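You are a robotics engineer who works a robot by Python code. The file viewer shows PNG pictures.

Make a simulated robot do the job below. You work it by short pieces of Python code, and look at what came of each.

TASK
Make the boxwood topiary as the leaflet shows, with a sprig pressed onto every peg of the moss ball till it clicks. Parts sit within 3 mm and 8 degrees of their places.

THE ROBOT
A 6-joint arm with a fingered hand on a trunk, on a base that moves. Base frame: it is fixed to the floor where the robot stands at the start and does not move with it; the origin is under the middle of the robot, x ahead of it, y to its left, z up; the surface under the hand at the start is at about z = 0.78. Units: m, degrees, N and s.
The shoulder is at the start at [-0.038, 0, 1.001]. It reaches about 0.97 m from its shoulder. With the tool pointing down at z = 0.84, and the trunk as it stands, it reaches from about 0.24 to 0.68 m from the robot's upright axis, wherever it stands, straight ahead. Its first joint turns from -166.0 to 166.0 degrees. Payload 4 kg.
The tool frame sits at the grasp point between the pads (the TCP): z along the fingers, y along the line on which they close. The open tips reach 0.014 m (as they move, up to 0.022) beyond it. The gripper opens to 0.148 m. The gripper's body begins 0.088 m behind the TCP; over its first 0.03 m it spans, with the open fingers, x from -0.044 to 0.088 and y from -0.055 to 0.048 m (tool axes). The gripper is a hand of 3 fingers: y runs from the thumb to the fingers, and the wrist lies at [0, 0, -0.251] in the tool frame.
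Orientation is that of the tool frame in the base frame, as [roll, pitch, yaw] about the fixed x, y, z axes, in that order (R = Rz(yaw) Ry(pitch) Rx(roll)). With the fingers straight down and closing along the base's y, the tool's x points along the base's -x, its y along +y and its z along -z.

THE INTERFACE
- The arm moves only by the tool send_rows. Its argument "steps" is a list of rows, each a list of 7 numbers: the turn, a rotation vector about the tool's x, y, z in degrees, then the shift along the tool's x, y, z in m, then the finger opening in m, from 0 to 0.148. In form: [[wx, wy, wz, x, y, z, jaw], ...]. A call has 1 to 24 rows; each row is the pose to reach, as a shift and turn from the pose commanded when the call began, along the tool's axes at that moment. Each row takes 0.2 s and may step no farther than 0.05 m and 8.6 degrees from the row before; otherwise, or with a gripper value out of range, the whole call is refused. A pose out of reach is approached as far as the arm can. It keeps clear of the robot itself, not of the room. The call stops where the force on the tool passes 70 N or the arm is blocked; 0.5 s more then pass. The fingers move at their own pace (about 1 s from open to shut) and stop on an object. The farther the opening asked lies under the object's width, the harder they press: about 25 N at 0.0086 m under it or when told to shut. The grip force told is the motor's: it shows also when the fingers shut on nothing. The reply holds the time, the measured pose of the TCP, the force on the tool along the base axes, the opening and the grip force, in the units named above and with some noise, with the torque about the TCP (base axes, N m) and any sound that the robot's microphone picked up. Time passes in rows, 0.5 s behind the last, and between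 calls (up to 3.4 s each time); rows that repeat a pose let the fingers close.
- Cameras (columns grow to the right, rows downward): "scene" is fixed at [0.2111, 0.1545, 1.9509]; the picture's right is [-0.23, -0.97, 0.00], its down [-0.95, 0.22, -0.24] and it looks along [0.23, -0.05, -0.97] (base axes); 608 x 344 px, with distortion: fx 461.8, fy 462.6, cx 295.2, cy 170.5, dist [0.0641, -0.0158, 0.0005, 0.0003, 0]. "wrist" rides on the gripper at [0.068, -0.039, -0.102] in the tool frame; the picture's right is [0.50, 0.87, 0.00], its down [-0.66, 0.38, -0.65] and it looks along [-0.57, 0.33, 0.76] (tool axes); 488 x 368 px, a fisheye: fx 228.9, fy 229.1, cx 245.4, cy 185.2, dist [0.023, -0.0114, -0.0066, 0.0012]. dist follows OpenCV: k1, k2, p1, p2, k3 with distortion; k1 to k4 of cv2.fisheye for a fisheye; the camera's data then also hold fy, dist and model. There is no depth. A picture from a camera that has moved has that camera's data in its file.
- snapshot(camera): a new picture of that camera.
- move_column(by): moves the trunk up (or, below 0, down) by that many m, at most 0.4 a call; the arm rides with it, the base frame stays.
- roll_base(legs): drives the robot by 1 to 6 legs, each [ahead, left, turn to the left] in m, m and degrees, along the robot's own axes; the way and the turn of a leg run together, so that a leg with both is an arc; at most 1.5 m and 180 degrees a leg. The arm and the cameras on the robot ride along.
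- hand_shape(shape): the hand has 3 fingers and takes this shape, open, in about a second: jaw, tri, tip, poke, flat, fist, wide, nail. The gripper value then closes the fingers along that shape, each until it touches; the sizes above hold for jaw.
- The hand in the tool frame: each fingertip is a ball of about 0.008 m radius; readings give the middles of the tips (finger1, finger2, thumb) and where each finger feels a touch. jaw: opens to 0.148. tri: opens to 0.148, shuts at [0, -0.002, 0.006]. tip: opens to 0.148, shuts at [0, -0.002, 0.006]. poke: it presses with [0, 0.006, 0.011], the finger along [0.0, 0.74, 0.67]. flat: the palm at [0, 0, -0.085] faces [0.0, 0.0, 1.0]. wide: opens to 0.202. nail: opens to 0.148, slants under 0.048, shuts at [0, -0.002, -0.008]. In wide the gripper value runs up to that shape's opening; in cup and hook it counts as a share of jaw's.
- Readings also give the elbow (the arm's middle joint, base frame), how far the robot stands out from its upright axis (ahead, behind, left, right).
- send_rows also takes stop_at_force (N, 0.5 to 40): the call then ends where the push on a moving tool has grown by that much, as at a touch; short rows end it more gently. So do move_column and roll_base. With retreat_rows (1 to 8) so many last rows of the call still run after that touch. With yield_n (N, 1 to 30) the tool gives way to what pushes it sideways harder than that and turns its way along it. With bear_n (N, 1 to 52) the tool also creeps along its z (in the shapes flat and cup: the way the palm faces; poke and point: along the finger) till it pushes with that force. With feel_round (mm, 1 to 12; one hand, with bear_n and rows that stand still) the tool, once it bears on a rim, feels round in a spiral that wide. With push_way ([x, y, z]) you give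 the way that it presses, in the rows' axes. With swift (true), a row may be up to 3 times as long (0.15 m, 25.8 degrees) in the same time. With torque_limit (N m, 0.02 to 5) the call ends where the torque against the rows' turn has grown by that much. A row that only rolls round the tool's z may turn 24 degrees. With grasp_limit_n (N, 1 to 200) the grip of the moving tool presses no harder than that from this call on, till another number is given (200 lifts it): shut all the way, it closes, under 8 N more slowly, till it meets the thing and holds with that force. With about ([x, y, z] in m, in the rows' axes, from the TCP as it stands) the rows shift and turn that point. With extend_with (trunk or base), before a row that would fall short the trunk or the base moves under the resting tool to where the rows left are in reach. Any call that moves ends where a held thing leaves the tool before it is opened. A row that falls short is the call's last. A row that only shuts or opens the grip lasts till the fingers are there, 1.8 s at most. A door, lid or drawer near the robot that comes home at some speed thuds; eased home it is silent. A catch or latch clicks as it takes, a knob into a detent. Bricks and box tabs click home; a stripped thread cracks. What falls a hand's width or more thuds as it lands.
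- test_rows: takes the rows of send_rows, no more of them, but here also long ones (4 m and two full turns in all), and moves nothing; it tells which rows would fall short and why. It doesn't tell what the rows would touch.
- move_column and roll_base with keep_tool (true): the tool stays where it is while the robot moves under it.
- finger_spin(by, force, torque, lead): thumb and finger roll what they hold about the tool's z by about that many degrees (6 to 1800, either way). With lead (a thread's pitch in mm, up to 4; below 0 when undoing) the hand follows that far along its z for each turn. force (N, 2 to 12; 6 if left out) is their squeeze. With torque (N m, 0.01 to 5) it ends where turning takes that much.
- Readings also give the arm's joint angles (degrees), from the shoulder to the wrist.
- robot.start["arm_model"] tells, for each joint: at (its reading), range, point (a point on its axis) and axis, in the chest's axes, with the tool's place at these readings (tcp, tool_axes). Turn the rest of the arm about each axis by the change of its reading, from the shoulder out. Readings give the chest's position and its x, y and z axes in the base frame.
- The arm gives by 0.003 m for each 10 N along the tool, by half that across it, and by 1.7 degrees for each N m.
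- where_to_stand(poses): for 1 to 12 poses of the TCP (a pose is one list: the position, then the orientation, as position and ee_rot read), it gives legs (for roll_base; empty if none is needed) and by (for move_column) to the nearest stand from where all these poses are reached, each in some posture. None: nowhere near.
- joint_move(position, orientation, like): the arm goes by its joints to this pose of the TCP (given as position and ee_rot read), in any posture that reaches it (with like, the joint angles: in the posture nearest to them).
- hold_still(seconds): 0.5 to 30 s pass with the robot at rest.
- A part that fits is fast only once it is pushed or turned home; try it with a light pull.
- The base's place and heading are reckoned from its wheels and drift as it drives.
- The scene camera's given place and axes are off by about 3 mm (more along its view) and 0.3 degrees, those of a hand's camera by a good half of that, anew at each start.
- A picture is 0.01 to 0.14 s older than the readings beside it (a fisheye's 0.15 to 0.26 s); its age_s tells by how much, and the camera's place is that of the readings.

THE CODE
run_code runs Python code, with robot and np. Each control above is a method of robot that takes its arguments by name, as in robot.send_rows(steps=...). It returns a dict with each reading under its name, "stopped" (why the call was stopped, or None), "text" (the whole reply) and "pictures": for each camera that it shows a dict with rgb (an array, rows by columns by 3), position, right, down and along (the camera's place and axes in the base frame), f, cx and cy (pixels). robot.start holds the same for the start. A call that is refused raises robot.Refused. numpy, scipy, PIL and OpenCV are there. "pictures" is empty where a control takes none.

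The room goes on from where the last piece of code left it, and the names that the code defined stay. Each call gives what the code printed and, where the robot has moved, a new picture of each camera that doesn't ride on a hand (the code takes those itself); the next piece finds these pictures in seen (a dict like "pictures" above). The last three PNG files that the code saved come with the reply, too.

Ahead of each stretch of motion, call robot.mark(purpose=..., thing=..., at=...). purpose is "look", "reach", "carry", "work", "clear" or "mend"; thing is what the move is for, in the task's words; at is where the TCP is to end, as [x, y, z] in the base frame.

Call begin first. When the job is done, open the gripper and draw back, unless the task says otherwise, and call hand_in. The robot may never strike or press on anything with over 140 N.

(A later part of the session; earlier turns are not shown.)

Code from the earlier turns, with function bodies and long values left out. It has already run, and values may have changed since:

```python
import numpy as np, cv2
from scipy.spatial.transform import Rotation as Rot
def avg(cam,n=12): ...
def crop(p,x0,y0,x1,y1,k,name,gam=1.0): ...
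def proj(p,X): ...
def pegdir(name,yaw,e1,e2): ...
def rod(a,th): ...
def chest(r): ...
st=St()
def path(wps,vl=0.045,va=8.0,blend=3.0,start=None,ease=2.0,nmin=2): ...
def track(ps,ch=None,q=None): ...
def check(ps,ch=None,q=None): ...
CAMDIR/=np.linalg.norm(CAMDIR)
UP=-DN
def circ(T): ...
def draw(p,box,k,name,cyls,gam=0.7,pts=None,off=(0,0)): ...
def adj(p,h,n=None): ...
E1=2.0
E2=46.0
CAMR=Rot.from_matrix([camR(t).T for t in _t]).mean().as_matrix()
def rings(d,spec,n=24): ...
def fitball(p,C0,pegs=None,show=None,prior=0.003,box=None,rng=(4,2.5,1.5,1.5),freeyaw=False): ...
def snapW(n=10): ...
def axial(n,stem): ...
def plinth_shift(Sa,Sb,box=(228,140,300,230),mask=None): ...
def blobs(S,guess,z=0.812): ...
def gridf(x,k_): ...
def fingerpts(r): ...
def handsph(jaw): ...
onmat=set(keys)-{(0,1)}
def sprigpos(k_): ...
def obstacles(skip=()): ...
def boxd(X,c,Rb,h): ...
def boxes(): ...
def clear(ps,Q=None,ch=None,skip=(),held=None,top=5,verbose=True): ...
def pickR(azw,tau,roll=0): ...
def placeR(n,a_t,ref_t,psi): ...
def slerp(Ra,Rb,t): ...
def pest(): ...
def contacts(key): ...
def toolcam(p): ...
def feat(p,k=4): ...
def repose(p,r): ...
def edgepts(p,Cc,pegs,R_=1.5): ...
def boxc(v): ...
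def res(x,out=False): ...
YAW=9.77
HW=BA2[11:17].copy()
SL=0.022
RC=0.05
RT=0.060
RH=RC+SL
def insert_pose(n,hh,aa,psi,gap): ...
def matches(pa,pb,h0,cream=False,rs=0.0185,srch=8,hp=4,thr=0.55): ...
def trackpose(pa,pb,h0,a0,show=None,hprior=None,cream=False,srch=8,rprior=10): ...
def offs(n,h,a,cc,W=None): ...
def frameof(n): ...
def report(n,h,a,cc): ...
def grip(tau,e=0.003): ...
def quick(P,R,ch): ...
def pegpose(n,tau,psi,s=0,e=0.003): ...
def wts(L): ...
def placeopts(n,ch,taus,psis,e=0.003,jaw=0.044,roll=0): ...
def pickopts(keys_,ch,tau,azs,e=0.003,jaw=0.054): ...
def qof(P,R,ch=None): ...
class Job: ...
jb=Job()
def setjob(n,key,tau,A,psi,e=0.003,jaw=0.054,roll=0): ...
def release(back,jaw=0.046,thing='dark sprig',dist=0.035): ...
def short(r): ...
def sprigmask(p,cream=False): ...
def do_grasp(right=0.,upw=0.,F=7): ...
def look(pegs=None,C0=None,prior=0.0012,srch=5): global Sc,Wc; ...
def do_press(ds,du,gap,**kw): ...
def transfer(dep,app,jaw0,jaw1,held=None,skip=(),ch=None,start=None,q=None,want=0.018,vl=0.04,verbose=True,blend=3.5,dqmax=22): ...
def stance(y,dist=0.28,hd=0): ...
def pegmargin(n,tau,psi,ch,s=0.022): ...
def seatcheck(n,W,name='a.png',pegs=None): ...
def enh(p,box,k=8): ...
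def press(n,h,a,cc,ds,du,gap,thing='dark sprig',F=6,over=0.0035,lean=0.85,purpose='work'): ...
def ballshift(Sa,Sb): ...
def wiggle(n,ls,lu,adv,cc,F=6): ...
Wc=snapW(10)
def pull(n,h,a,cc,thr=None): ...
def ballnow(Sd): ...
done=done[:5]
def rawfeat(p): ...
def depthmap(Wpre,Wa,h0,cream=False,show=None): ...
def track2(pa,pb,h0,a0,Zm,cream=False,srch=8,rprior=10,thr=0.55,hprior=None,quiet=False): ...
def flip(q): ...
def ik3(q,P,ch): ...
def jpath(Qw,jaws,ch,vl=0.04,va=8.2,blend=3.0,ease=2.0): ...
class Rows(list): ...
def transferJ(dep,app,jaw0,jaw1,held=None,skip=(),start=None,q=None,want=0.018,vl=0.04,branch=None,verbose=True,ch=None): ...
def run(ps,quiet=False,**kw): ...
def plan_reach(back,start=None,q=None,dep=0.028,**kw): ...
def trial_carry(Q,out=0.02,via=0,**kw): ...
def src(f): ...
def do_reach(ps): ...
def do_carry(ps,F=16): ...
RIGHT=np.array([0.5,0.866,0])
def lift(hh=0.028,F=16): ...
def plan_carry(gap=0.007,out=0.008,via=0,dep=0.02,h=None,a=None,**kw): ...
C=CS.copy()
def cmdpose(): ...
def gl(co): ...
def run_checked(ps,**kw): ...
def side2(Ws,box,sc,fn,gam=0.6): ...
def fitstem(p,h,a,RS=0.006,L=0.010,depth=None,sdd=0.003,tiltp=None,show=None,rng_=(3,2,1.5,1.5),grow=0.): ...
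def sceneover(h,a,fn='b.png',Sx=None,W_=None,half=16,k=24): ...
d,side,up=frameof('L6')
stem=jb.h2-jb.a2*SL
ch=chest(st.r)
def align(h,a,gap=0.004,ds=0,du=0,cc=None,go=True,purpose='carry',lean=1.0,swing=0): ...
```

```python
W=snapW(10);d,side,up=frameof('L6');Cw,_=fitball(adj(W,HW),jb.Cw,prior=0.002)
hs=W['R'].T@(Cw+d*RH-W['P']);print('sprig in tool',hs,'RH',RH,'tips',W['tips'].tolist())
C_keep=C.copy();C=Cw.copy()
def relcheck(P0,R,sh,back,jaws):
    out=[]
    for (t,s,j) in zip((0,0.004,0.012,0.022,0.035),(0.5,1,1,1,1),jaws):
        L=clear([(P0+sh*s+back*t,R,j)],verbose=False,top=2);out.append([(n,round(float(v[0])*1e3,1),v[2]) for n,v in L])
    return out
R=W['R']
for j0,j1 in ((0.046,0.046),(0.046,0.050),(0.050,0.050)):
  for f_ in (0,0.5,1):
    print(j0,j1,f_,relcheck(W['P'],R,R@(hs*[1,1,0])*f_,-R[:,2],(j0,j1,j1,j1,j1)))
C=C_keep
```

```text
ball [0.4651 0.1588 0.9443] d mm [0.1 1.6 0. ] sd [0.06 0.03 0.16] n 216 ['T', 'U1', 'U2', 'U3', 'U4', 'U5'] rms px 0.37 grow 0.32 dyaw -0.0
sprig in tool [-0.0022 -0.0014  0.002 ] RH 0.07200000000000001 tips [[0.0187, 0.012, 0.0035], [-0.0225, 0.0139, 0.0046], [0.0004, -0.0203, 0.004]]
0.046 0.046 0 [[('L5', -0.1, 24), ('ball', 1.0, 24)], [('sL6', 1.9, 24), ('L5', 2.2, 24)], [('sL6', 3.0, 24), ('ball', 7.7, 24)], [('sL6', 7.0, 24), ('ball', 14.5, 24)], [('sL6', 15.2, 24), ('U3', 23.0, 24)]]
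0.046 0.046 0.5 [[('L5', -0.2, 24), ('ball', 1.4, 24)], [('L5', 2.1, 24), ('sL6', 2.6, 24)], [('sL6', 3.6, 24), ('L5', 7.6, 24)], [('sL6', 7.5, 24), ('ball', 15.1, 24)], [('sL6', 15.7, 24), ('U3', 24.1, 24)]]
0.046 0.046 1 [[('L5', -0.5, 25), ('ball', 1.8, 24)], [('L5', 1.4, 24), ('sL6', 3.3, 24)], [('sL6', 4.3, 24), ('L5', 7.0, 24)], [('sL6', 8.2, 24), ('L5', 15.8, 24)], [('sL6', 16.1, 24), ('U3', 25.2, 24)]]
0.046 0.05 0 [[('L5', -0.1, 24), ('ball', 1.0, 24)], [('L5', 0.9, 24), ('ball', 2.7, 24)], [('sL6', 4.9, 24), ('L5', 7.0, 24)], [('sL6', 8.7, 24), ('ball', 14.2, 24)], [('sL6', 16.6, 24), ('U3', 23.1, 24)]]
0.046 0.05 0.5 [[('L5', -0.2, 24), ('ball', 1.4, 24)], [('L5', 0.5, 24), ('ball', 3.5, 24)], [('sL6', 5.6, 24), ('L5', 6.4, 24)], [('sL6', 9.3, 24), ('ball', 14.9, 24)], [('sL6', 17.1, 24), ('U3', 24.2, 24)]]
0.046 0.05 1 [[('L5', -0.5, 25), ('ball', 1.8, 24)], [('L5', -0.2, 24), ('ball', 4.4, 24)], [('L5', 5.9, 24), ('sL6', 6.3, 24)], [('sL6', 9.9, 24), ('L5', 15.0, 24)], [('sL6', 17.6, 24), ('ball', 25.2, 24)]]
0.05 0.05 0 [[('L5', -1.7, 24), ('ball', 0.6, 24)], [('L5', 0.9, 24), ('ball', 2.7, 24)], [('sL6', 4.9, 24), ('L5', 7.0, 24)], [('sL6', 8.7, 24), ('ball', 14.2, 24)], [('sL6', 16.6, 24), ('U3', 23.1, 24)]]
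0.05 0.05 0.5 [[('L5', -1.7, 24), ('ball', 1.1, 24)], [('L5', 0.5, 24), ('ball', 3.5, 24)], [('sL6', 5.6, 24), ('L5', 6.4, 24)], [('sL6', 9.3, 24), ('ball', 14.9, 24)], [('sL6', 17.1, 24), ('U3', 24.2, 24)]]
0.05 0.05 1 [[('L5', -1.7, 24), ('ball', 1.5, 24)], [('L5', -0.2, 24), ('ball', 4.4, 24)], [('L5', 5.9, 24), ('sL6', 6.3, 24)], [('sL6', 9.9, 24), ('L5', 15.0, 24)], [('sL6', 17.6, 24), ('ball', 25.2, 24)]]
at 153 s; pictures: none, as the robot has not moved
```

```python
ch=chest(st.r)
ps_=(60,70,75,80,85,90,100,-80,-90);print(ps_)
placeopts('L5',ch,(20,25,30,35,40),ps_)
azs=(10,40,70,85,100,115,130,160,175,190,220,280)
print(azs)
for tau in (28,33):
    print(tau);pickopts([(0,4),(1,1),(2,0),(2,1)],ch,tau,azs,jaw=0.052)
```

```text
(60, 70, 75, 80, 85, 90, 100, -80, -90)
L5 tau 20    2/-3     1/2     0/4     0/3    -1/3    -3/3    -5/3   -99/3   -99/3
L5 tau 25    9/-4     7/1     6/4     4/6     3/5     1/5    -1/6   -99/6   -99/5
L5 tau 30   15/-5    12/1    11/4     9/6     8/8     6/8     1/5   -99/6   -99/8
L5 tau 35   20/-6    18/0    16/3    14/6    12/9   10/10     5/5   -99/6  -99/10
L5 tau 40   26/-7   22/-1    20/2    18/5    16/8    13/9     7/4   -99/5   -99/9
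(10, 40, 70, 85, 100, 115, 130, 160, 175, 190, 220, 280)
28
(0, 4)    40/74/3    56/58/2   57/41/-4    50/32/5    43/24/5    38/17/7    34/13/8    33/14/8    35/18/8    39/23/3  52/37/-18    44/70/8
(1, 1)    38/76/3  48/66/-18   60/50/-6    55/42/5    47/34/5    41/26/6   35/20/-7  29/16/-18   29/16/-8    30/18/3  39/26/-18    57/57/5
(2, 0)  -99/100/3    25/82/8    47/63/8    56/53/7    59/43/5    57/34/4   50/25/-5    41/11/3     40/8/7    40/10/3  48/23/-18    50/61/8
(2, 1)   -99/96/3  20/84/-18   46/62/-6    55/52/6    59/41/5    58/31/4   51/22/-7   43/8/-18    43/6/-8    44/11/3  54/27/-18    41/67/5
33
(0, 4)    32/82/3   50/64/-1   58/44/-6    50/35/4    42/28/7    36/23/7    31/21/7    30/23/7    33/24/7    37/28/3  52/41/-20    37/77/7
(1, 1)    29/85/3  42/72/-20   58/55/-8    56/46/4    47/38/5    40/30/4   33/26/-8  26/24/-19   26/25/-8    28/25/3  38/31/-20    52/62/5
(2, 0)  -99/100/3    10/93/7    43/68/7    54/57/7    58/47/7    56/37/4   48/28/-7   38/18/-1    36/17/4    37/18/3  46/27/-20    46/66/5
(2, 1)  -99/102/3 -99/98/-20   42/67/-8    54/55/4    58/44/5    56/34/4   49/25/-8  40/15/-19   39/15/-8    41/17/3  52/30/-20    35/72/5
at 153 s; pictures: none, as the robot has not moved
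```

```python
back=-st.R[:,2]
S_rel=(st.P+back*0.035,st.R,0.045);q_rel=track([S_rel])[0][-1];print(q_rel.round())
for key,A in [((2,0),70),((2,0),85),((2,0),100),((2,1),100),((1,1),100),((0,4),100),((0,4),70)]:
    print('=====',key,A)
    try:
        setjob('L5',key,32,A,83,jaw=0.053)
        ps,Q=plan_reach(back,start=S_rel,q=q_rel,dep=0.02,branch=1)
        ps2,Q2=trial_carry(Q,out=0.012,via=UP*0.015,branch=1)
        print('rows',len(ps),len(ps2),'min j5',np.abs(Q[:,4]).min().round(),np.abs(Q2[:,4]).min().round())
    except Exception as e: print('fail',repr(e))
```

```text
[ -9.  54.  57.  13.  86. -40.]
===== (2, 0) 70
q pick [ -8.  68.  59. -31.  68.  76.] q place [  13.   70.   70.   65.  102. -113.]
bow (0.025, 0, 1.7, 1) mid clearance 24 rows [17] margins [153.  51.  52. 134.  27.  97.] end [-10.  67.  58. -30.  70.  75.]
clear mm: [('sL6', 16.2, 'row3/s0'), ('(2, 0)', 18.3, 'row16/s0'), ('U3', 30.1, 'row0/s24'), ('mat', 30.7, 'row16/s0')]
bow (0, 0, 1, 1) mid clearance 33 rows [14, 28] margins [150.  47.  50.  99.  11.  61.] end [  14.   71.   65.   65.  104. -111.]
clear mm: [('sL6', 12.9, 'row27/s43'), ('sL4', 12.9, 'row27/s43'), ('ball', 17.0, 'row27/s44'), ('urn', 22.0, 'row27/s44')]
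rows 17 28 min j5 70.0 70.0
===== (2, 0) 85
q pick [-10.  63.  71. -39.  57.  71.] q place [  13.   70.   70.   65.  102. -113.]
bow (0, 0.025, 1, 1) mid clearance 20 rows [15] margins [152.  57.  51. 126.  27. 102.] end [-11.  61.  71. -38.  59.  70.]
clear mm: [('(2, 0)', 18.3, 'row14/s0'), ('sL6', 19.7, 'row11/s41'), ('mat', 30.7, 'row14/s0'), ('U3', 30.9, 'row0/s24')]
bow (0, 0, 1, 1) mid clearance 32 rows [24] margins [150.  47.  54.  99.  11.  61.] end [  14.   71.   65.   65.  104. -111.]
clear mm: [('sL6', 12.9, 'row23/s43'), ('sL4', 12.9, 'row23/s43'), ('ball', 17.0, 'row23/s44'), ('urn', 22.0, 'row23/s44')]
rows 15 24 min j5 59.0 59.0
===== (2, 0) 100
q pick [-10.  59.  81. -48.  46.  68.] q place [  13.   70.   70.   65.  102. -113.]
bow (0, 0.08, 1.7, 1) mid clearance 3 rows [15] margins [151.  60.  52. 117.  28. 105.] end [-11.  56.  83. -47.  48.  67.]
clear mm: [('sL6', 3.5, 'row12/s41'), ('(2, 0)', 18.3, 'row14/s24'), ('U3', 26.8, 'row14/s50'), ('(1, 0)', 29.1, 'row14/s24')]
bow (0.025, 0.025, 1, 1) mid clearance 19 rows [23] margins [150.  47.  54.  99.  11.  61.] end [  14.   71.   65.   65.  104. -111.]
clear mm: [('sL6', 12.8, 'row2/s41'), ('sL4', 12.9, 'row22/s43'), ('ball', 17.0, 'row22/s44'), ('urn', 22.0, 'row22/s44')]
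rows 15 23 min j5 48.0 49.0
===== (2, 1) 100
q pick [ -5.  59.  81. -50.  44.  64.] q place [  13.   70.   70.   65.  102. -113.]
bow (0.025, 0, 1, 1) mid clearance 21 rows [14] margins [153.  62.  54. 115.  28. 108.] end [ -6.  56.  82. -49.  46.  64.]
clear mm: [('(2, 0)', 14.7, 'row13/s0'), ('(1, 0)', 15.5, 'row13/s28'), ('(2, 1)', 18.3, 'row13/s24'), ('sL6', 21.0, 'row9/s41')]
bow (0, 0, 1, 1) mid clearance 30 rows [23] margins [150.  47.  57.  99.  11.  61.] end [  14.   71.   65.   65.  104. -111.]
clear mm: [('sL6', 12.9, 'row22/s43'), ('sL4', 12.9, 'row22/s43'), ('ball', 17.0, 'row22/s44'), ('urn', 22.0, 'row22/s44')]
rows 14 23 min j5 46.0 46.0
===== (1, 1) 100
q pick [ -4.  53.  99. -62.  37.  78.] q place [  13.   70.   70.   65.  102. -113.]
bow (0, 0.11, 1.7, 1) mid clearance 8 rows [16] margins [155.  64.  46. 105.  28.  95.] end [ -5.  49. 101. -59.  39.  77.]
clear mm: [('sL4', 8.3, 'row13/s41'), ('(1, 0)', 14.7, 'row15/s0'), ('(0, 0)', 15.5, 'row15/s28'), ('(2, 0)', 15.8, 'row15/s4')]
bow (0, 0.025, 0.6, 1) mid clearance 22 rows [23] margins [150.  47.  47.  99.  11.  61.] end [  14.   71.   65.   65.  104. -111.]
clear mm: [('sL6', 12.9, 'row22/s43'), ('sL4', 12.9, 'row22/s43'), ('ball', 17.0, 'row22/s44'), ('urn', 22.0, 'row22/s44')]
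rows 16 23 min j5 39.0 40.0
===== (0, 4) 100
q pick [ 17.  51. 104. -81.  27.  80.] q place [  13.   70.   70.   65.  102. -113.]
bow (0, 0, 1, 1) mid clearance 20 rows [16] margins [149.  64.  39.  86.  28.  95.] end [ 15.  47. 107. -78.  28.  77.]
clear mm: [('sL6', 13.5, 'row2/s0'), ('(0, 4)', 18.3, 'row15/s0'), ('(1, 4)', 29.5, 'row15/s0'), ('mat', 30.7, 'row15/s0')]
bow (0, 0, 1, 1) mid clearance 18 rows [24] margins [147.  47.  41.  90.  11.  61.] end [  14.   71.   65.   65.  104. -111.]
clear mm: [('sL6', 12.9, 'row23/s43'), ('sL4', 12.9, 'row23/s43'), ('ball', 17.0, 'row23/s44'), ('urn', 22.0, 'row23/s44')]
rows 16 24 min j5 28.0 29.0
===== (0, 4) 70
q pick [ 15.  56.  88. -47.  44.  73.] q place [  13.   70.   70.   65.  102. -113.]
bow (0.025, 0, 1, 1) mid clearance 24 rows [17] margins [150.  64.  54. 119.  28. 100.] end [ 14.  54.  89. -45.  46.  72.]
clear mm: [('(1, 4)', 8.7, 'row16/s2'), ('(0, 4)', 18.3, 'row16/s24'), ('sL6', 22.4, 'row0/s0'), ('U3', 30.7, 'row0/s24')]
bow (0, 0, 1, 1) mid clearance 20 rows [14, 28] margins [147.  47.  57.  99.  11.  61.] end [  14.   71.   65.   65.  104. -111.]
clear mm: [('sL6', 12.9, 'row27/s43'), ('sL4', 12.9, 'row27/s43'), ('ball', 17.0, 'row27/s44'), ('urn', 22.0, 'row27/s44')]
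rows 17 28 min j5 46.0 46.0
at 153 s; pictures: none, as the robot has not moved
```

```python
for key,A in [((2,0),280),((2,1),280),((1,1),280),((0,4),280)]:
    print('=====',key,A)
    try:
        setjob('L5',key,32,A,83,jaw=0.053)
        clear([(jb.Pg,jb.Rg,jb.jaw)],np.array([qof(jb.Pg,jb.Rg)]),skip=[jb.key])
        ps,Q=plan_reach(back,start=S_rel,q=q_rel,dep=0.02,branch=1)
        ps2,Q2=trial_carry(Q,out=0.012,via=UP*0.015,branch=1)
        print('rows',len(ps),len(ps2),'min j5',np.abs(Q[:,4]).min().round(),np.abs(Q2[:,4]).min().round())
    except Exception as e: print('fail',repr(e))
```

```text
===== (2, 0) 280
q pick [ 15.  67.  62.  33.  65. 165.] q place [  13.   70.   70.   65.  102. -113.]
clear mm: [('(1, 1)', 5.2, 'row0/s7'), ('mat', 7.0, 'row0/s0'), ('(2, 2)', 15.7, 'row0/s41'), ('(1, 0)', 16.9, 'row0/s3'), ('(2, 1)', 18.5, 'row0/s3')]
fail ValueError('min() iterable argument is empty')
===== (2, 1) 280
q pick [ 19.  72.  52.  31.  72. 166.] q place [  13.   70.   70.   65.  102. -113.]
clear mm: [('(1, 2)', 5.2, 'row0/s7'), ('mat', 7.0, 'row0/s0'), ('(2, 0)', 7.1, 'row0/s12'), ('(2, 3)', 15.7, 'row0/s41'), ('(1, 1)', 16.9, 'row0/s3')]
fail ValueError('min() iterable argument is empty')
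===== (1, 1) 280
q pick [ 23.  62.  75.  32.  62. 156.] q place [  13.   70.   70.   65.  102. -113.]
clear mm: [('(2, 2)', 5.0, 'row0/s31'), ('mat', 7.0, 'row0/s0'), ('(1, 0)', 7.1, 'row0/s12'), ('(2, 1)', 16.4, 'row0/s27'), ('(1, 2)', 18.5, 'row0/s3')]
bow (0, 0, 1, 1) mid clearance 22 rows [17, 34] margins [140.  58.  52. 133.  26.  15.] end [ 24.  60.  74.  31.  65. 156.]
clear mm: [('(1, 2)', 14.7, 'row33/s0'), ('(2, 2)', 15.5, 'row33/s28'), ('(1, 1)', 18.3, 'row33/s24'), ('sL6', 19.5, 'row4/s0')]
bow (0, 0, 1, 1) mid clearance 25 rows [19, 38] margins [141.  47.  62.  99.  11.  16.] end [  14.   71.   65.   65.  104. -111.]
clear mm: [('sL6', 12.9, 'row37/s43'), ('sL4', 12.9, 'row37/s43'), ('ball', 17.0, 'row37/s44'), ('urn', 22.0, 'row37/s44')]
rows 34 38 min j5 65.0 64.0
===== (0, 4) 280
q pick [ 39.  70.  56.  24.  76. 149.] q place [  13.   70.   70.   65.  102. -113.]
clear mm: [('mat', 7.0, 'row0/s0'), ('(1, 4)', 16.4, 'row0/s27'), ('(0, 5)', 18.5, 'row0/s3'), ('(2, 4)', 82.1, 'row0/s29'), ('(1, 2)', 87.0, 'row0/s12')]
bow (0, 0, 1, 1) mid clearance 23 rows [17, 34] margins [124.  48.  49. 141.  26.  22.] end [ 40.  70.  53.  23.  80. 150.]
clear mm: [('(0, 5)', 14.7, 'row33/s0'), ('(0, 4)', 18.3, 'row33/s0'), ('sL6', 22.7, 'row3/s0'), ('(1, 4)', 29.1, 'row33/s24')]
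bow (0, 0, 1, 1) mid clearance 22 rows [19, 38] margins [125.  47.  57.  99.  11.  23.] end [  14.   71.   65.   65.  104. -111.]
clear mm: [('sL6', 12.9, 'row37/s43'), ('sL4', 12.9, 'row37/s43'), ('ball', 17.0, 'row37/s44'), ('urn', 22.0, 'row37/s44')]
rows 34 38 min j5 80.0 78.0
at 153 s; pictures: none, as the robot has not moved
```

```python
setjob('L5',(2,0),32,85,83,jaw=0.053)
clear([(jb.Pg,jb.Rg,jb.jaw)],np.array([qof(jb.Pg,jb.Rg)]),skip=[jb.key])
release(back,jaw=0.045)
ps,Q=plan_reach(back,dep=0.02,branch=1)
do_reach(ps)
crop(avg('scene',8),215,110,335,230,7,'b.png',0.7)
```

```text
q pick [-10.  63.  71. -39.  57.  71.] q place [  13.   70.   70.   65.  102. -113.]
clear mm: [('mat', 7.0, 'row0/s0'), ('(2, 1)', 8.6, 'row0/s12'), ('(1, 0)', 27.5, 'row0/s25'), ('sL6', 30.2, 'row0/s50'), ('plinth', 45.2, 'row0/s41')]
released None None [0.3, -0.9, -0.1] None
bow (0, 0.025, 1, 1) mid clearance 20 rows [15] margins [152.  57.  51. 126.  27. 102.] end [-11.  61.  71. -38.  59.  70.]
clear mm: [('(2, 0)', 18.3, 'row14/s0'), ('sL6', 19.7, 'row11/s41'), ('mat', 30.7, 'row14/s0'), ('U3', 30.9, 'row0/s24')]
  q [-11.  61.  71. -37.  59.  70.] err [-0.6  1.9 -2.7] 0.2 None None
t 158.3 stopped None heard None F [0.4, -0.2, 0.7] err [-0.6  1.9 -2.7] q [-11.   61.3  71.1 -37.3  58.8  70.2] w 0.0518
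at 158 s; pictures: scene, c.png, b.png
```

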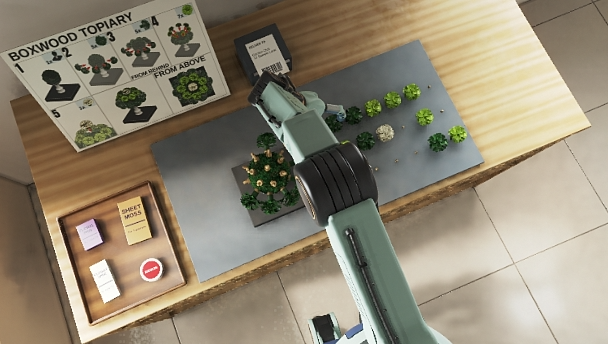

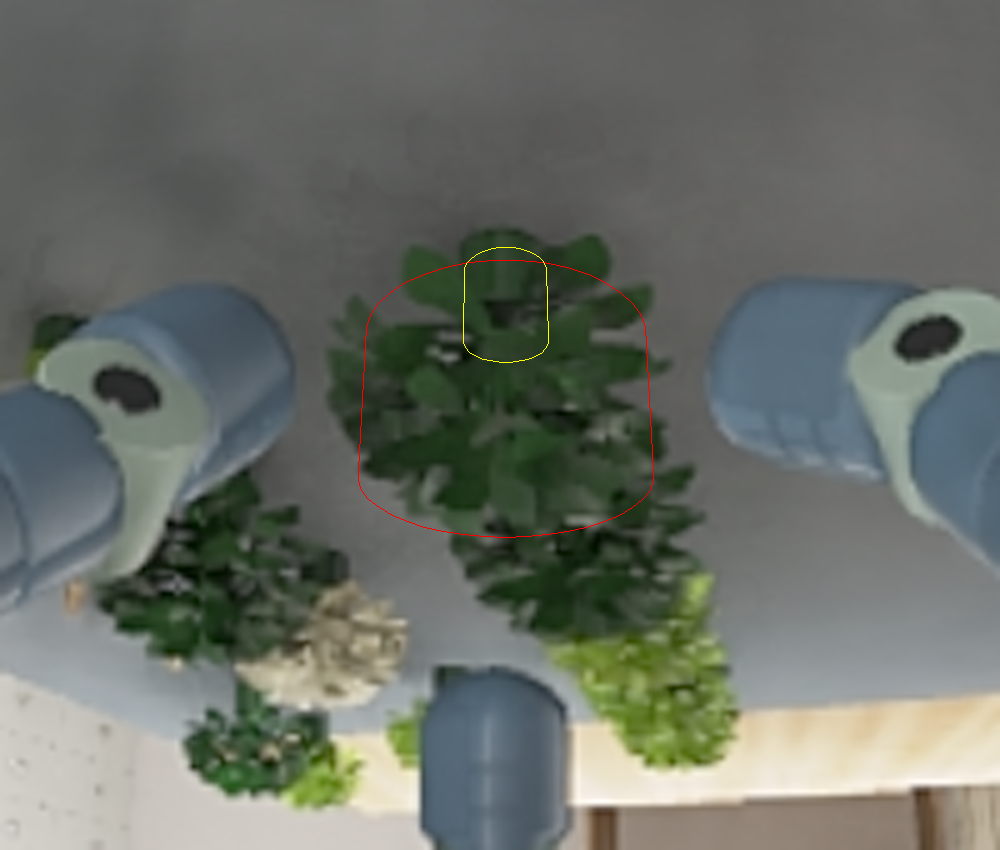

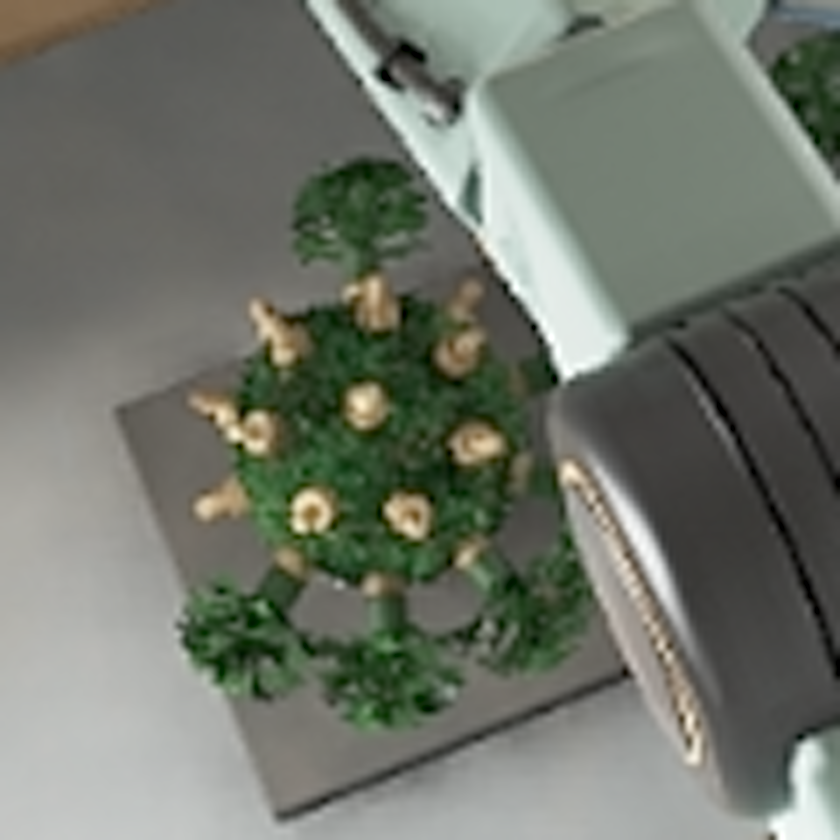

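```python
PUP=-CAMR[:,1]
def do_grasp(right=0.,pu=0.,F=7):
    corr=jb.Rg@(RIGHT*right+PUP*pu)*1e-3;jb.corr=corr
    err=jb.Wpre['P']-st.P
    r=run(path([(jb.Pg+corr-err*0.9,jb.Rg,jb.jaw)],vl=0.013),quiet=True);short(r);print('off target',((pest()-jb.Pg-corr)*1e3).round(1),r.get('touch'))
    jb.Wa=snapW(12)
    r=run([(st.P,st.R,0.0)]*2,grasp_limit_n=F,quiet=True);short(r);jb.Wb=snapW(12);onmat.discard(jb.key)
    Pm=(jb.Wa['P']+jb.Wb['P'])/2;R=jb.Wa['R'];jb.h0=R.T@(sprigpos(jb.key)+corr-Pm);jb.a0=R.T@UP
    T=np.array(r['fingertips']);print('tips',T.tolist(),'circ',circ(T),'h0',jb.h0,'grip',r['finger_force'])
    jb.h1,jb.a1=trackpose(jb.Wa,jb.Wb,jb.h0,jb.a0,'b.png',cream=jb.cream)
    c=proj(toolcam(jb.Wa),jb.h0)[0];draw(toolcam(jb.Wa),(int(c[0])-60,int(c[1])-60,int(c[0])+60,int(c[1])+55),8,'a.png',[(jb.h0,-jb.a0,0.010,SL,0.006),(jb.h0,jb.a0,-0.010,0.012,0.0197,(0,0,255))],gam=0.6)
print(PUP,(jb.Wpre['Pall']-st.P)*1e3)
do_grasp(right=-0.5,pu=2.0)
```

```text
[ 0.6553 -0.3791  0.6534] [[-0.8326  2.0061 -2.398 ]
 [-1.1979  0.9012 -0.5939]
 [-0.4208  1.8917 -2.9553]]
t 159.5 stopped None heard None F [-0.5, 0.1, 0.9] err [-0.4  1.5 -1.6] q [ -9.6  63.4  71.  -38.5  56.6  70.7] w 0.0518
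off target [0.3 0.1 0.2] None
t 160.9 stopped None heard None F [0.5, -0.1, 0.0] err [-0.3  1.4 -1.4] q [ -9.6  63.4  71.  -38.6  56.6  70.7] w 0.0332
tips [[0.0222, 0.0129, 0.0057], [-0.0236, 0.0122, 0.006], [0.0005, -0.0237, 0.0063]] circ (array([-0.0005,  0.0016,  0.006 ]), np.float64(0.025367784551423214)) h0 [ 0.0001 -0.0006  0.009 ] grip 7.0
track: n 368 inl 332 shift [-0.8 -0.5 -0.4] rot [-0.6 -0.3 -0. ] axis change 0.6 h [-0.0007 -0.0011  0.0086] stem [ 0.0092 -0.0067  0.0274]
at 161 s; pictures: scene, b.png, a.png
```

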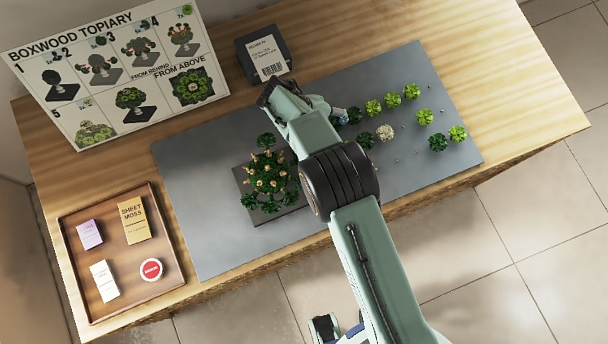

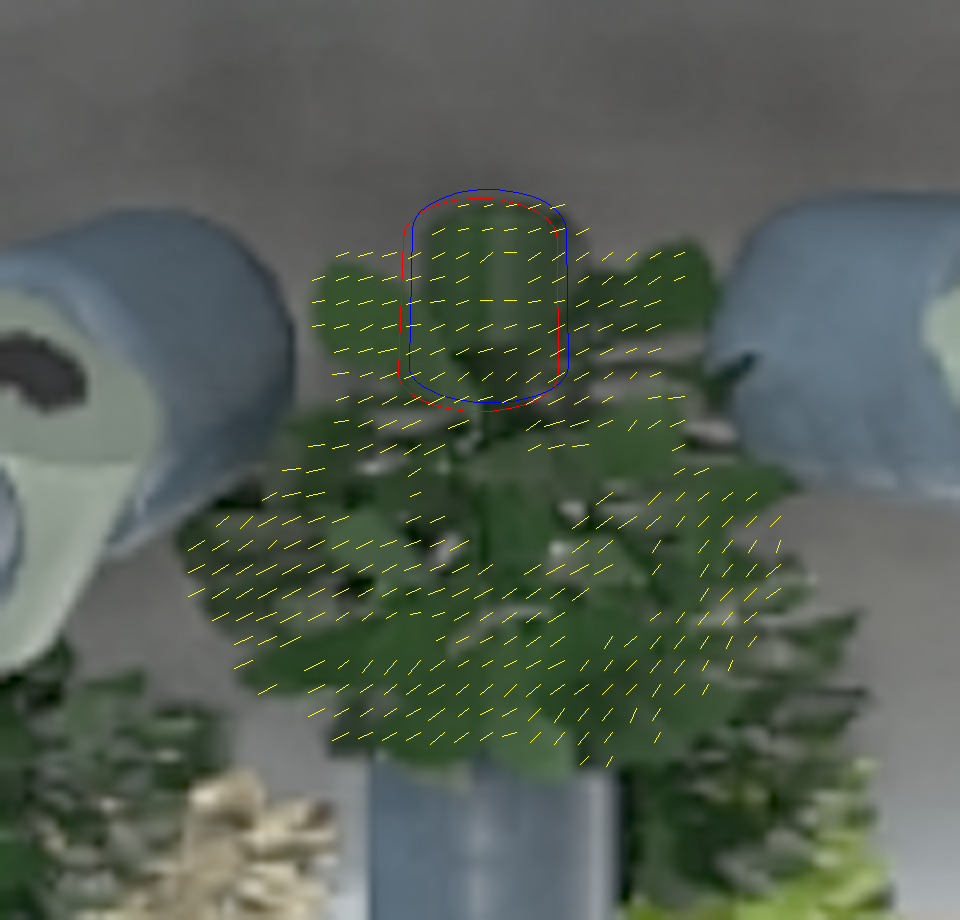

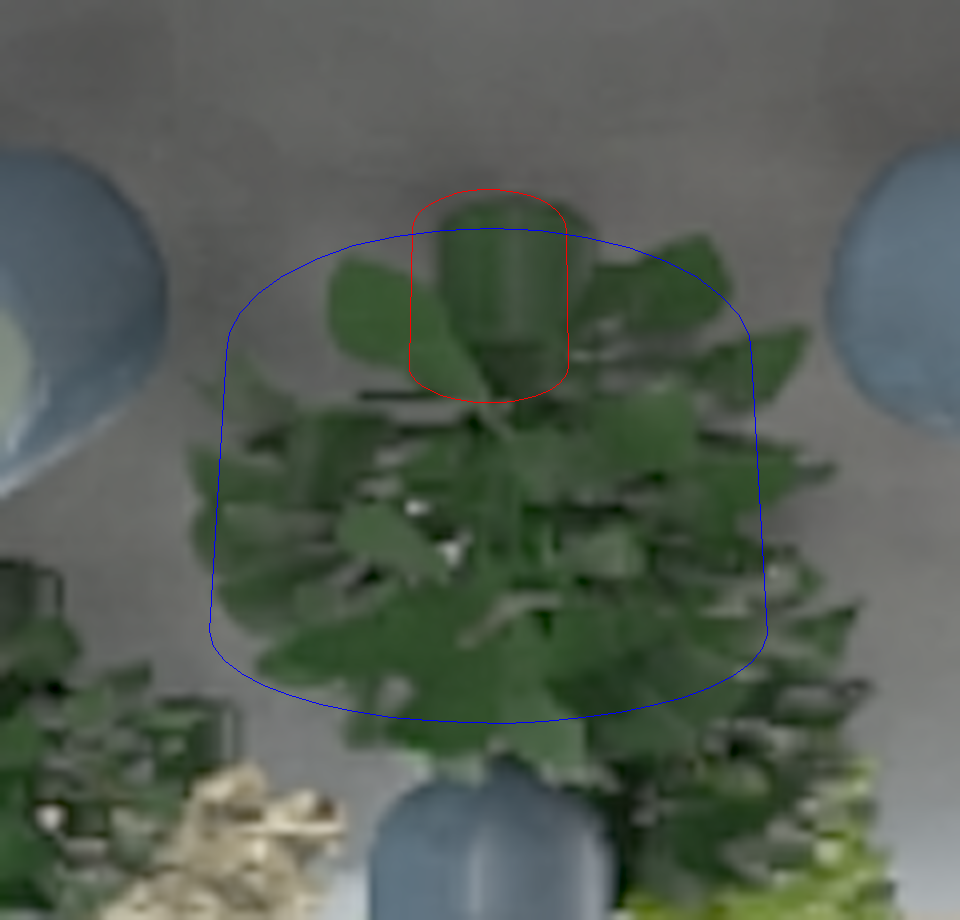

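```python
jb.h1=jb.h1+RIGHT*0.0017-PUP*0.0004
lift()
ps,Q=plan_carry(out=0.012,via=UP*0.015,branch=1,h=jb.hl,a=jb.al);print(Q.round()[::3])
```

```text
t 162.1 stopped None heard None F [0.5, 1.0, -0.4] err [-0.7  1.9 -0.9] q [ -9.6  60.1  72.7 -37.9  57.8  69.4] w 0.0349
tips (array([-0.0002,  0.001 ,  0.0056]), np.float64(0.024793471054492935))
track: n 372 inl 334 shift [-0.   0.1 -0.1] rot [ 0.2 -0.1 -0.3] axis change 0.4 h [-0.0001  0.0006  0.0082] stem [ 0.0097 -0.0051  0.027 ]
bow (0, 0, 1, 1) mid clearance 32 rows [24] margins [150.  46.  54.  99.  10.  61.] end [  14.   72.   64.   65.  104. -111.]
clear mm: [('sL6', 12.9, 'row23/s43'), ('sL4', 12.9, 'row23/s43'), ('ball', 17.0, 'row23/s44'), ('urn', 22.0, 'row23/s44')]
[[  -9.   59.   72.  -37.   59.   67.]
 [  -6.   58.   66.  -20.   67.   38.]
 [  -2.   59.   61.   -4.   75.   10.]
 [   2.   60.   57.   11.   81.  -15.]
 [   6.   62.   56.   24.   87.  -38.]
 [  10.   64.   56.   37.   93.  -60.]
 [  13.   67.   58.   49.   99.  -81.]
 [  14.   70.   61.   61.  104. -102.]]
at 162 s; pictures: scene, b.png
```

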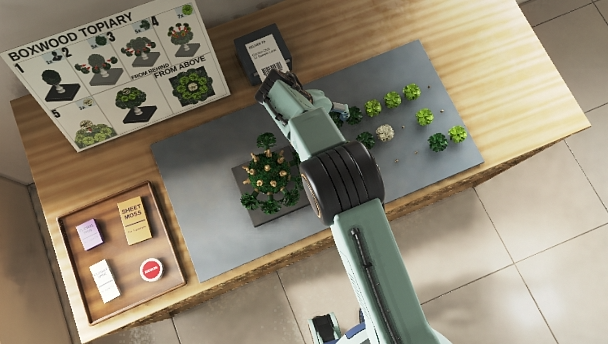

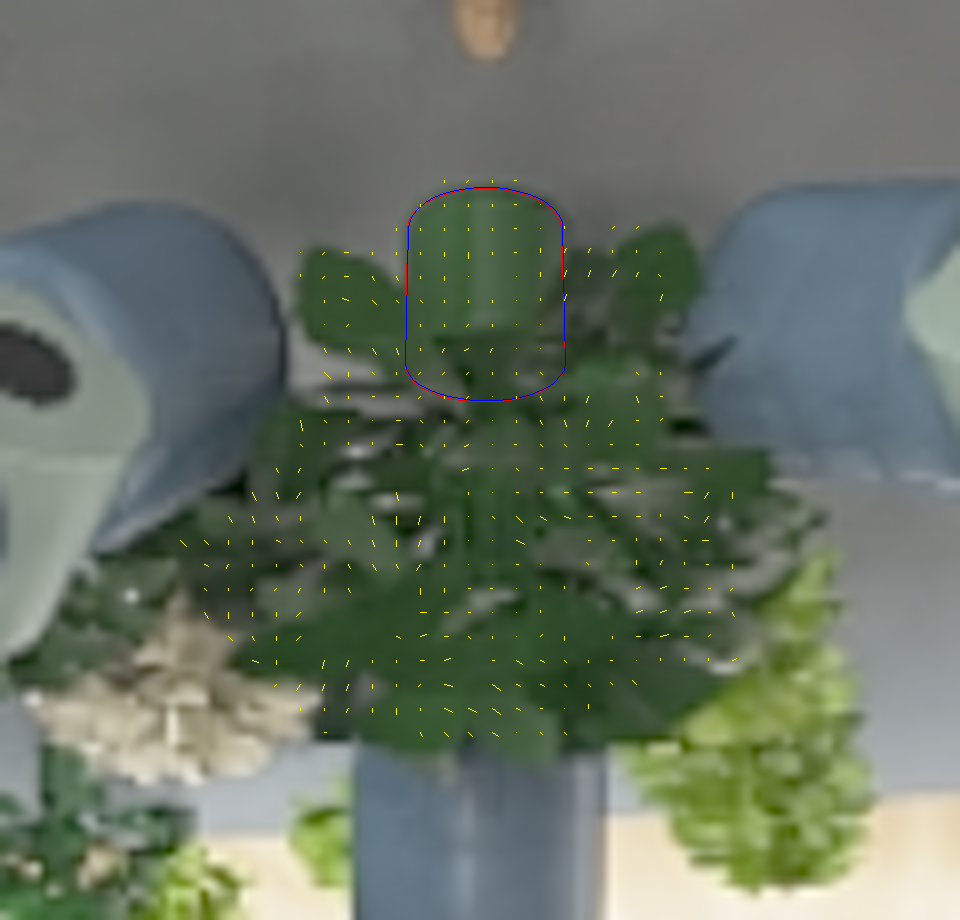

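```python
jb.Wb=jb.Wl;jb.h1,jb.a1=jb.hl,jb.al
do_carry(ps)
look()
print(st.r['finger_force'])
```

```text
q [  14.   72.   65.   65.  104. -111.] err [-1.9  1.6 -0.3] 0.0 None None
t 167.4 stopped None heard None F [-0.2, 0.2, -0.3] err [-1.9  1.6 -0.3] q [  13.9   71.7   64.8   64.6  104.  -110.8] w 0.0343
ball [0.4643 0.1576 0.9424] d mm [ 0.5 -0.6 -0.8] sd [0.11 0.83 0.14] n 27 ['U1', 'U2'] rms px 0.16 grow -0.05 dyaw 0.0
tips (array([-0.0008,  0.0011,  0.0056]), np.float64(0.024169040236192672))
track: n 184 inl 92 shift [ 0.6 -0.2  0.5] rot [ 0.2  0.5 -0.3] axis change 0.5 h [0.0005 0.0004 0.0087] stem [ 0.0105 -0.0054  0.0274]
at grasp: gap 4.3 side 0.2 up 0.8 | lean side 0.0 up 0.0
tracked:  gap 3.6 side -0.3 up 1.0 | lean side 0.5 up 0.1
tracked vs model ball: gap 4.3 side -0.3 up 0.1 | lean side 0.5 up 0.1
picture right = side 0.12 up 0.99 ; toward camera = side -0.99 up 0.13
15.6
at 167 s; pictures: scene, a.png, b.png
```

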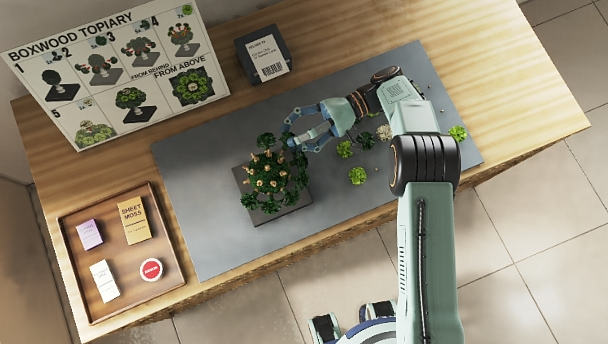

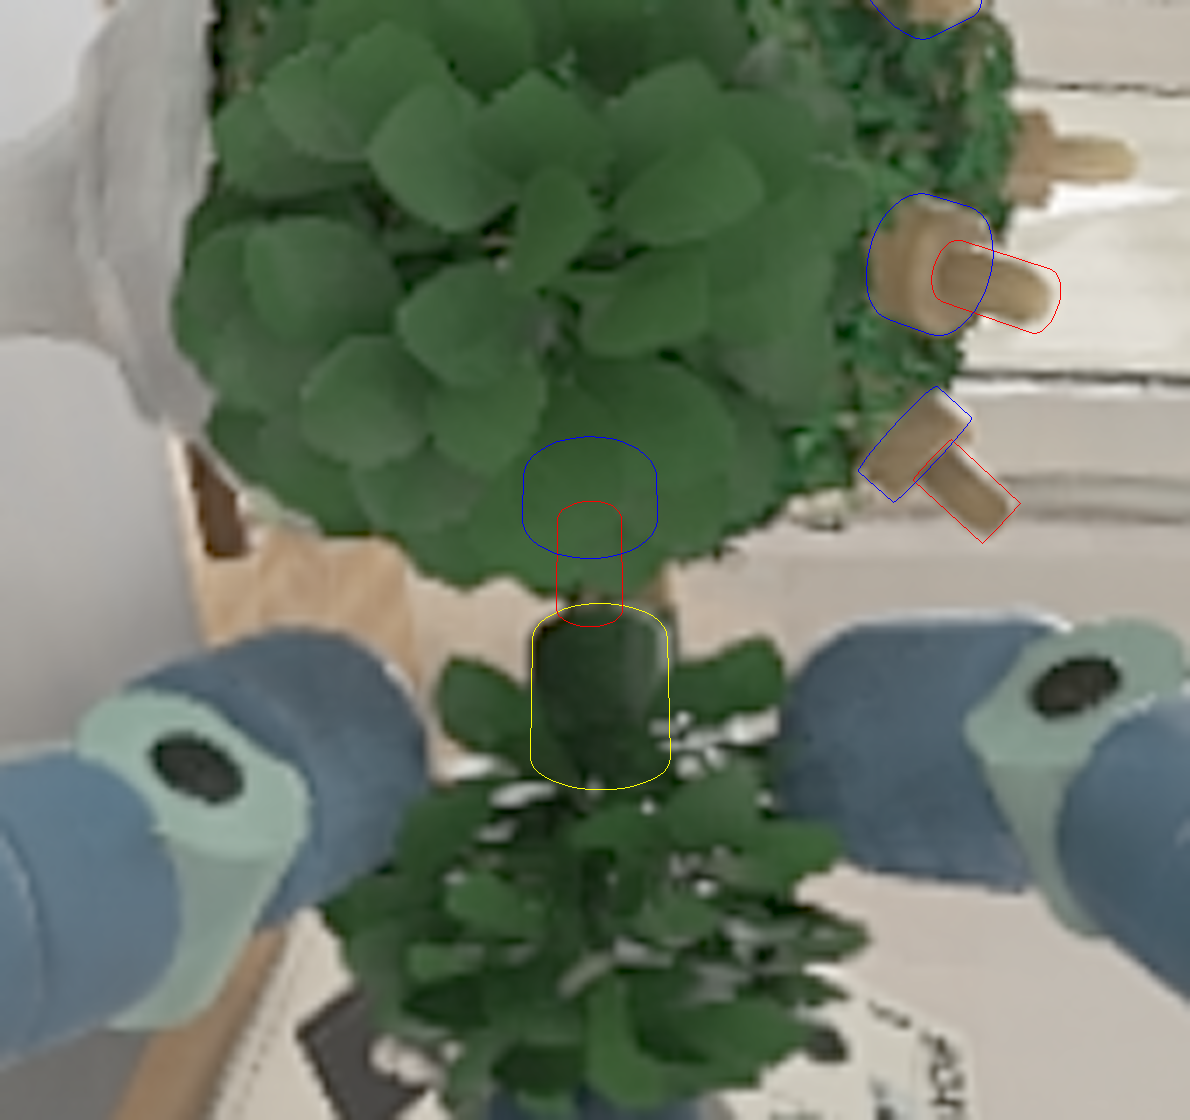

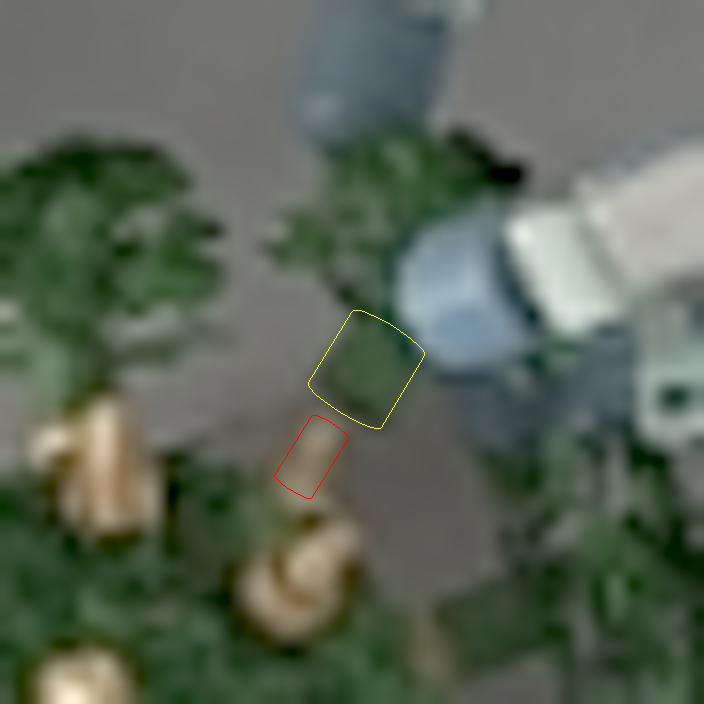

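```python
do_press(0.2,-0.8,4.0,F=7,lean=0.7,over=0.005)
```

```text
press: turned 0.4 tips [[0.0207, 0.0121, 0.006], [-0.022, 0.0128, 0.0061], [-0.0003, -0.023, 0.0045]] grip 16.3 ['stopped in row 12'] 12
  seat gap 0.6 side 0.0 up -1.0 | F out 1.5 side 0.2 up 1.0 | heard snap | stopped True
pull: moved 0.5 mm ['stopped in row 8']
  seat gap 1.1 side 0.3 up -0.8 | F out -1.3 side -0.5 up 0.2 | heard None | stopped True
HOME ['L3', 'L4', 'L2', 'L1', 'L0', 'L6', 'L5']
plinth corners px [(0.51, -0.5, 0.967), (0.16, -0.87, 0.989), None, (0.06, -0.8, 0.969)]
at 173 s; pictures: scene, a.png, b.png
```

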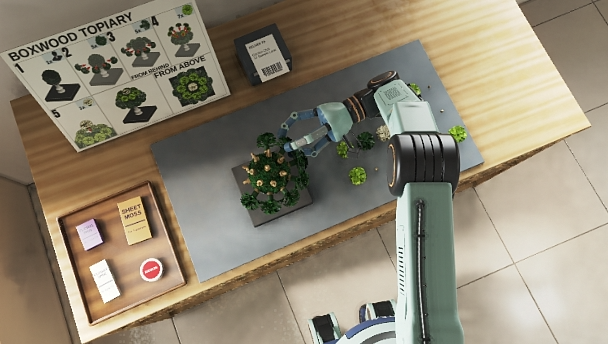

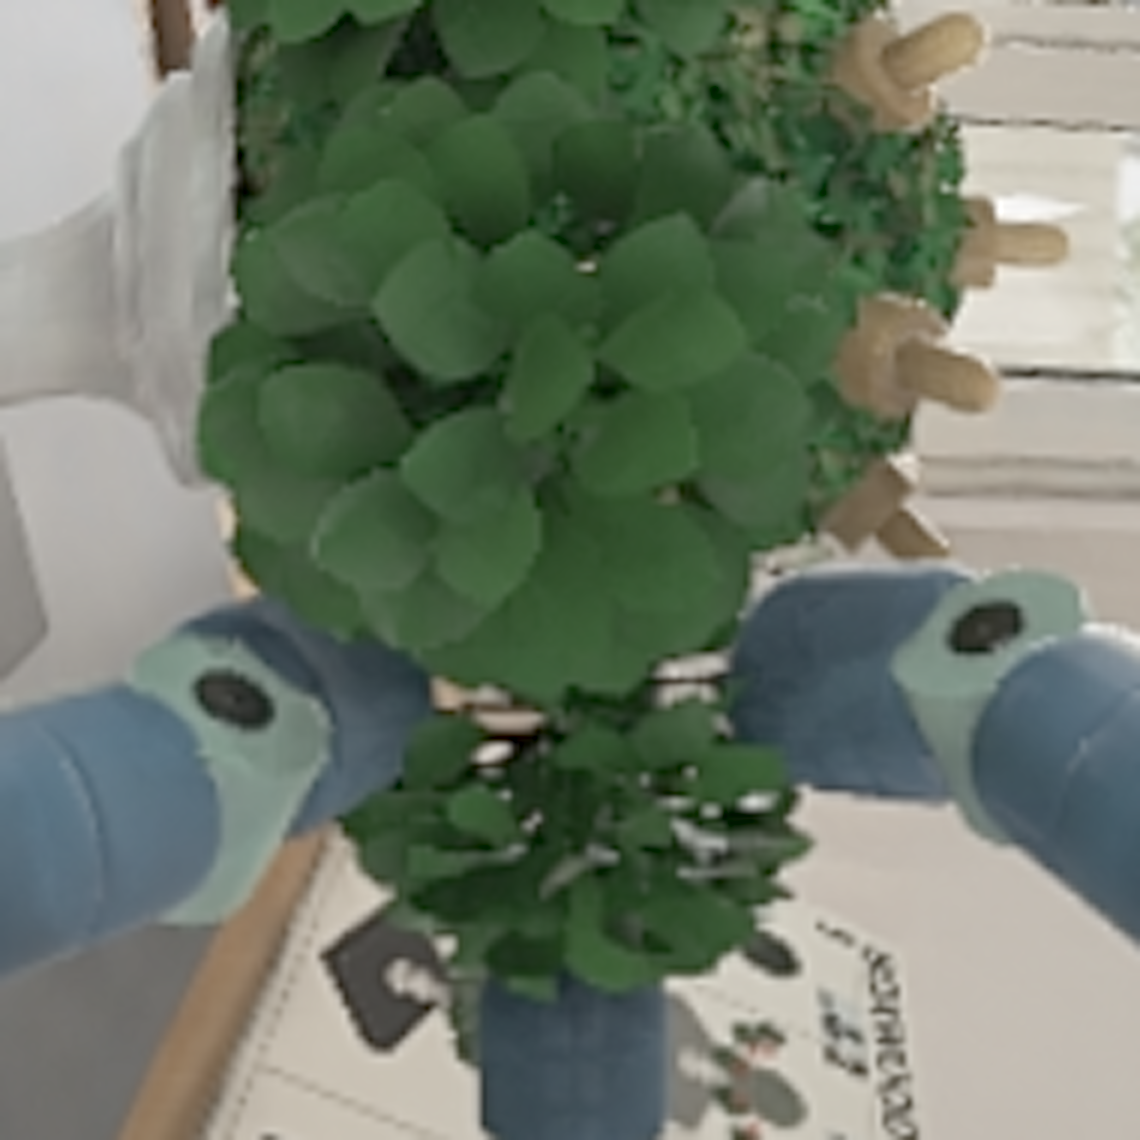

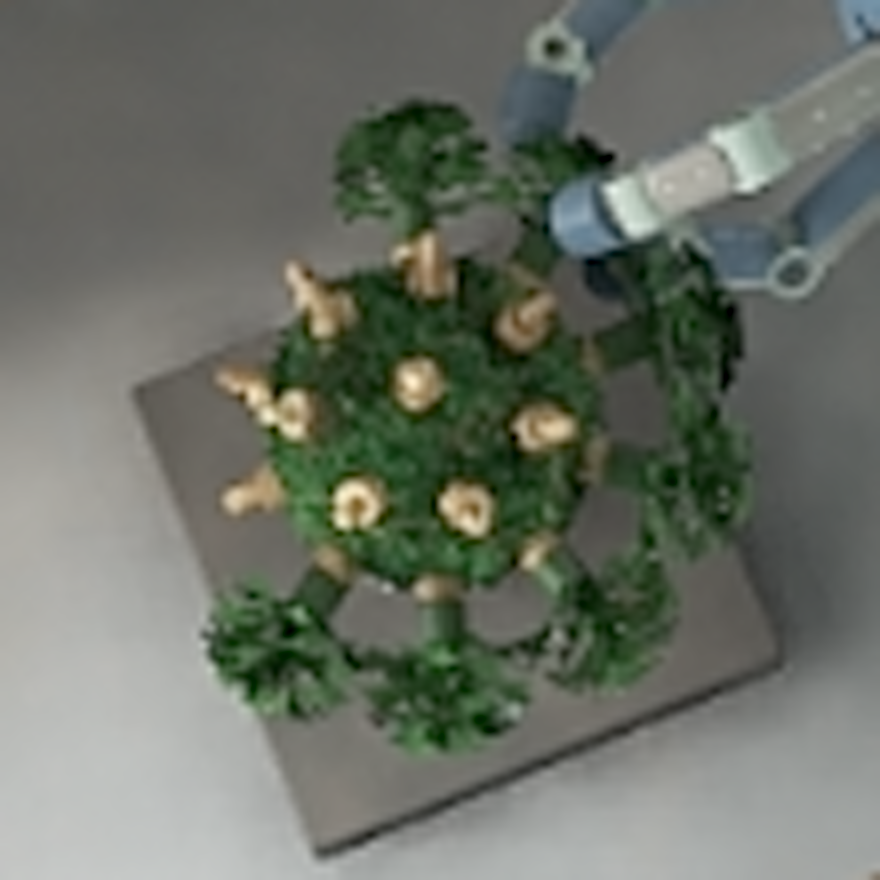

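```python
def scan(n,ch,taus,psis,e=0.003,jaw=0.044,extra=()):
    d=pegdir(n,YAW,E1,E2);out=[]
    for m_ in extra: done.append(m_)
    try:
        for tau in taus:
            best=None
            for psi in psis:
                h,a=grip(tau,e);R=placeR(n,a,CAMDIR,psi);P=C+d*RH-R@h
                c=clear([(P,R,jaw),(P+d*0.01,R,jaw)],ch=ch,skip=[n],verbose=False)[0][1][0]*1e3
                if c<3: continue
                m=min(quick(P+d*s,R,ch)[0] for s in (0,0.02))
                if m>-90 and (best is None or m>best[0]): best=(m,psi,c)
            out.append('%d:%s'%(tau,'-' if best is None else 'm%d/p%d/c%d'%best))
    finally:
        for m_ in extra: done.remove(m_)
    return ' '.join(out)
for y in (0,0.08,0.15,0.22,0.30):
    chs,x=stance(y) if y else (chest(st.r),0)
    print('stance',y,round(x,3))
    print('  L7',scan('L7',chs,(30,35,40,45,50,55),(-90,-80,-70,-60,-50,-40,-30,-20,-10,0)))
    print('  L8',scan('L8',chs,(10,20,25,30,35,40),(-90,-80,-70,-60,-50,-40,-30,-20),extra=['L7']))
    print('  L9',scan('L9',chs,(0,10,20,25,30,35),(-100,-90,-80,-70,70,80,90),extra=['L7','L8']))
```

```text
stance 0 0
  L7 30:- 35:- 40:- 45:- 50:- 55:-
  L8 10:- 20:- 25:- 30:m-5/p-50/c11 35:m5/p-50/c11 40:m13/p-40/c8
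  L9 0:- 10:- 20:m14/p-80/c3 25:m18/p-80/c5 30:m21/p-80/c6 35:m24/p-80/c5
stance 0.08 0.02
  L7 30:- 35:- 40:- 45:m2/p-30/c5 50:m11/p-30/c4 55:m20/p-30/c3
  L8 10:- 20:m-1/p-40/c11 25:m5/p-40/c10 30:m12/p-40/c9 35:m18/p-40/c8 40:m25/p-40/c8
  L9 0:- 10:- 20:m20/p-80/c3 25:m23/p-80/c5 30:m25/p-80/c6 35:m27/p-80/c5
stance 0.15 0.008
  L7 30:- 35:- 40:m0/p-40/c8 45:m9/p-30/c5 50:m17/p-30/c4 55:m25/p-30/c3
  L8 10:m-5/p-50/c7 20:m7/p-40/c11 25:m13/p-40/c10 30:m19/p-40/c9 35:m25/p-40/c8 40:m31/p-40/c8
  L9 0:- 10:- 20:m24/p-80/c3 25:m26/p-80/c5 30:m27/p-80/c6 35:m26/p-80/c5
stance 0.22 -0.004
  L7 30:- 35:m-7/p-50/c11 40:m5/p-40/c8 45:m13/p-40/c7 50:m21/p-30/c4 55:m29/p-30/c3
  L8 10:m1/p-50/c7 20:m13/p-40/c11 25:m19/p-40/c10 30:m25/p-40/c9 35:m31/p-40/c8 40:m37/p-40/c8
  L9 0:- 10:- 20:m26/p-80/c3 25:m28/p-80/c5 30:m24/p-80/c6 35:m22/p-90/c9
stance 0.3 -0.018
  L7 30:- 35:m0/p-50/c11 40:m9/p-50/c10 45:m17/p-40/c7 50:m25/p-40/c6 55:m32/p-40/c5
  L8 10:m7/p-50/c7 20:m19/p-40/c11 25:m25/p-40/c10 30:m31/p-40/c9 35:m36/p-40/c8 40:m42/p-40/c8
  L9 0:- 10:- 20:m27/p-80/c3 25:m24/p-90/c5 30:m21/p-90/c7 35:m18/p-90/c9
at 173 s; pictures: none, as the robot has not moved
```

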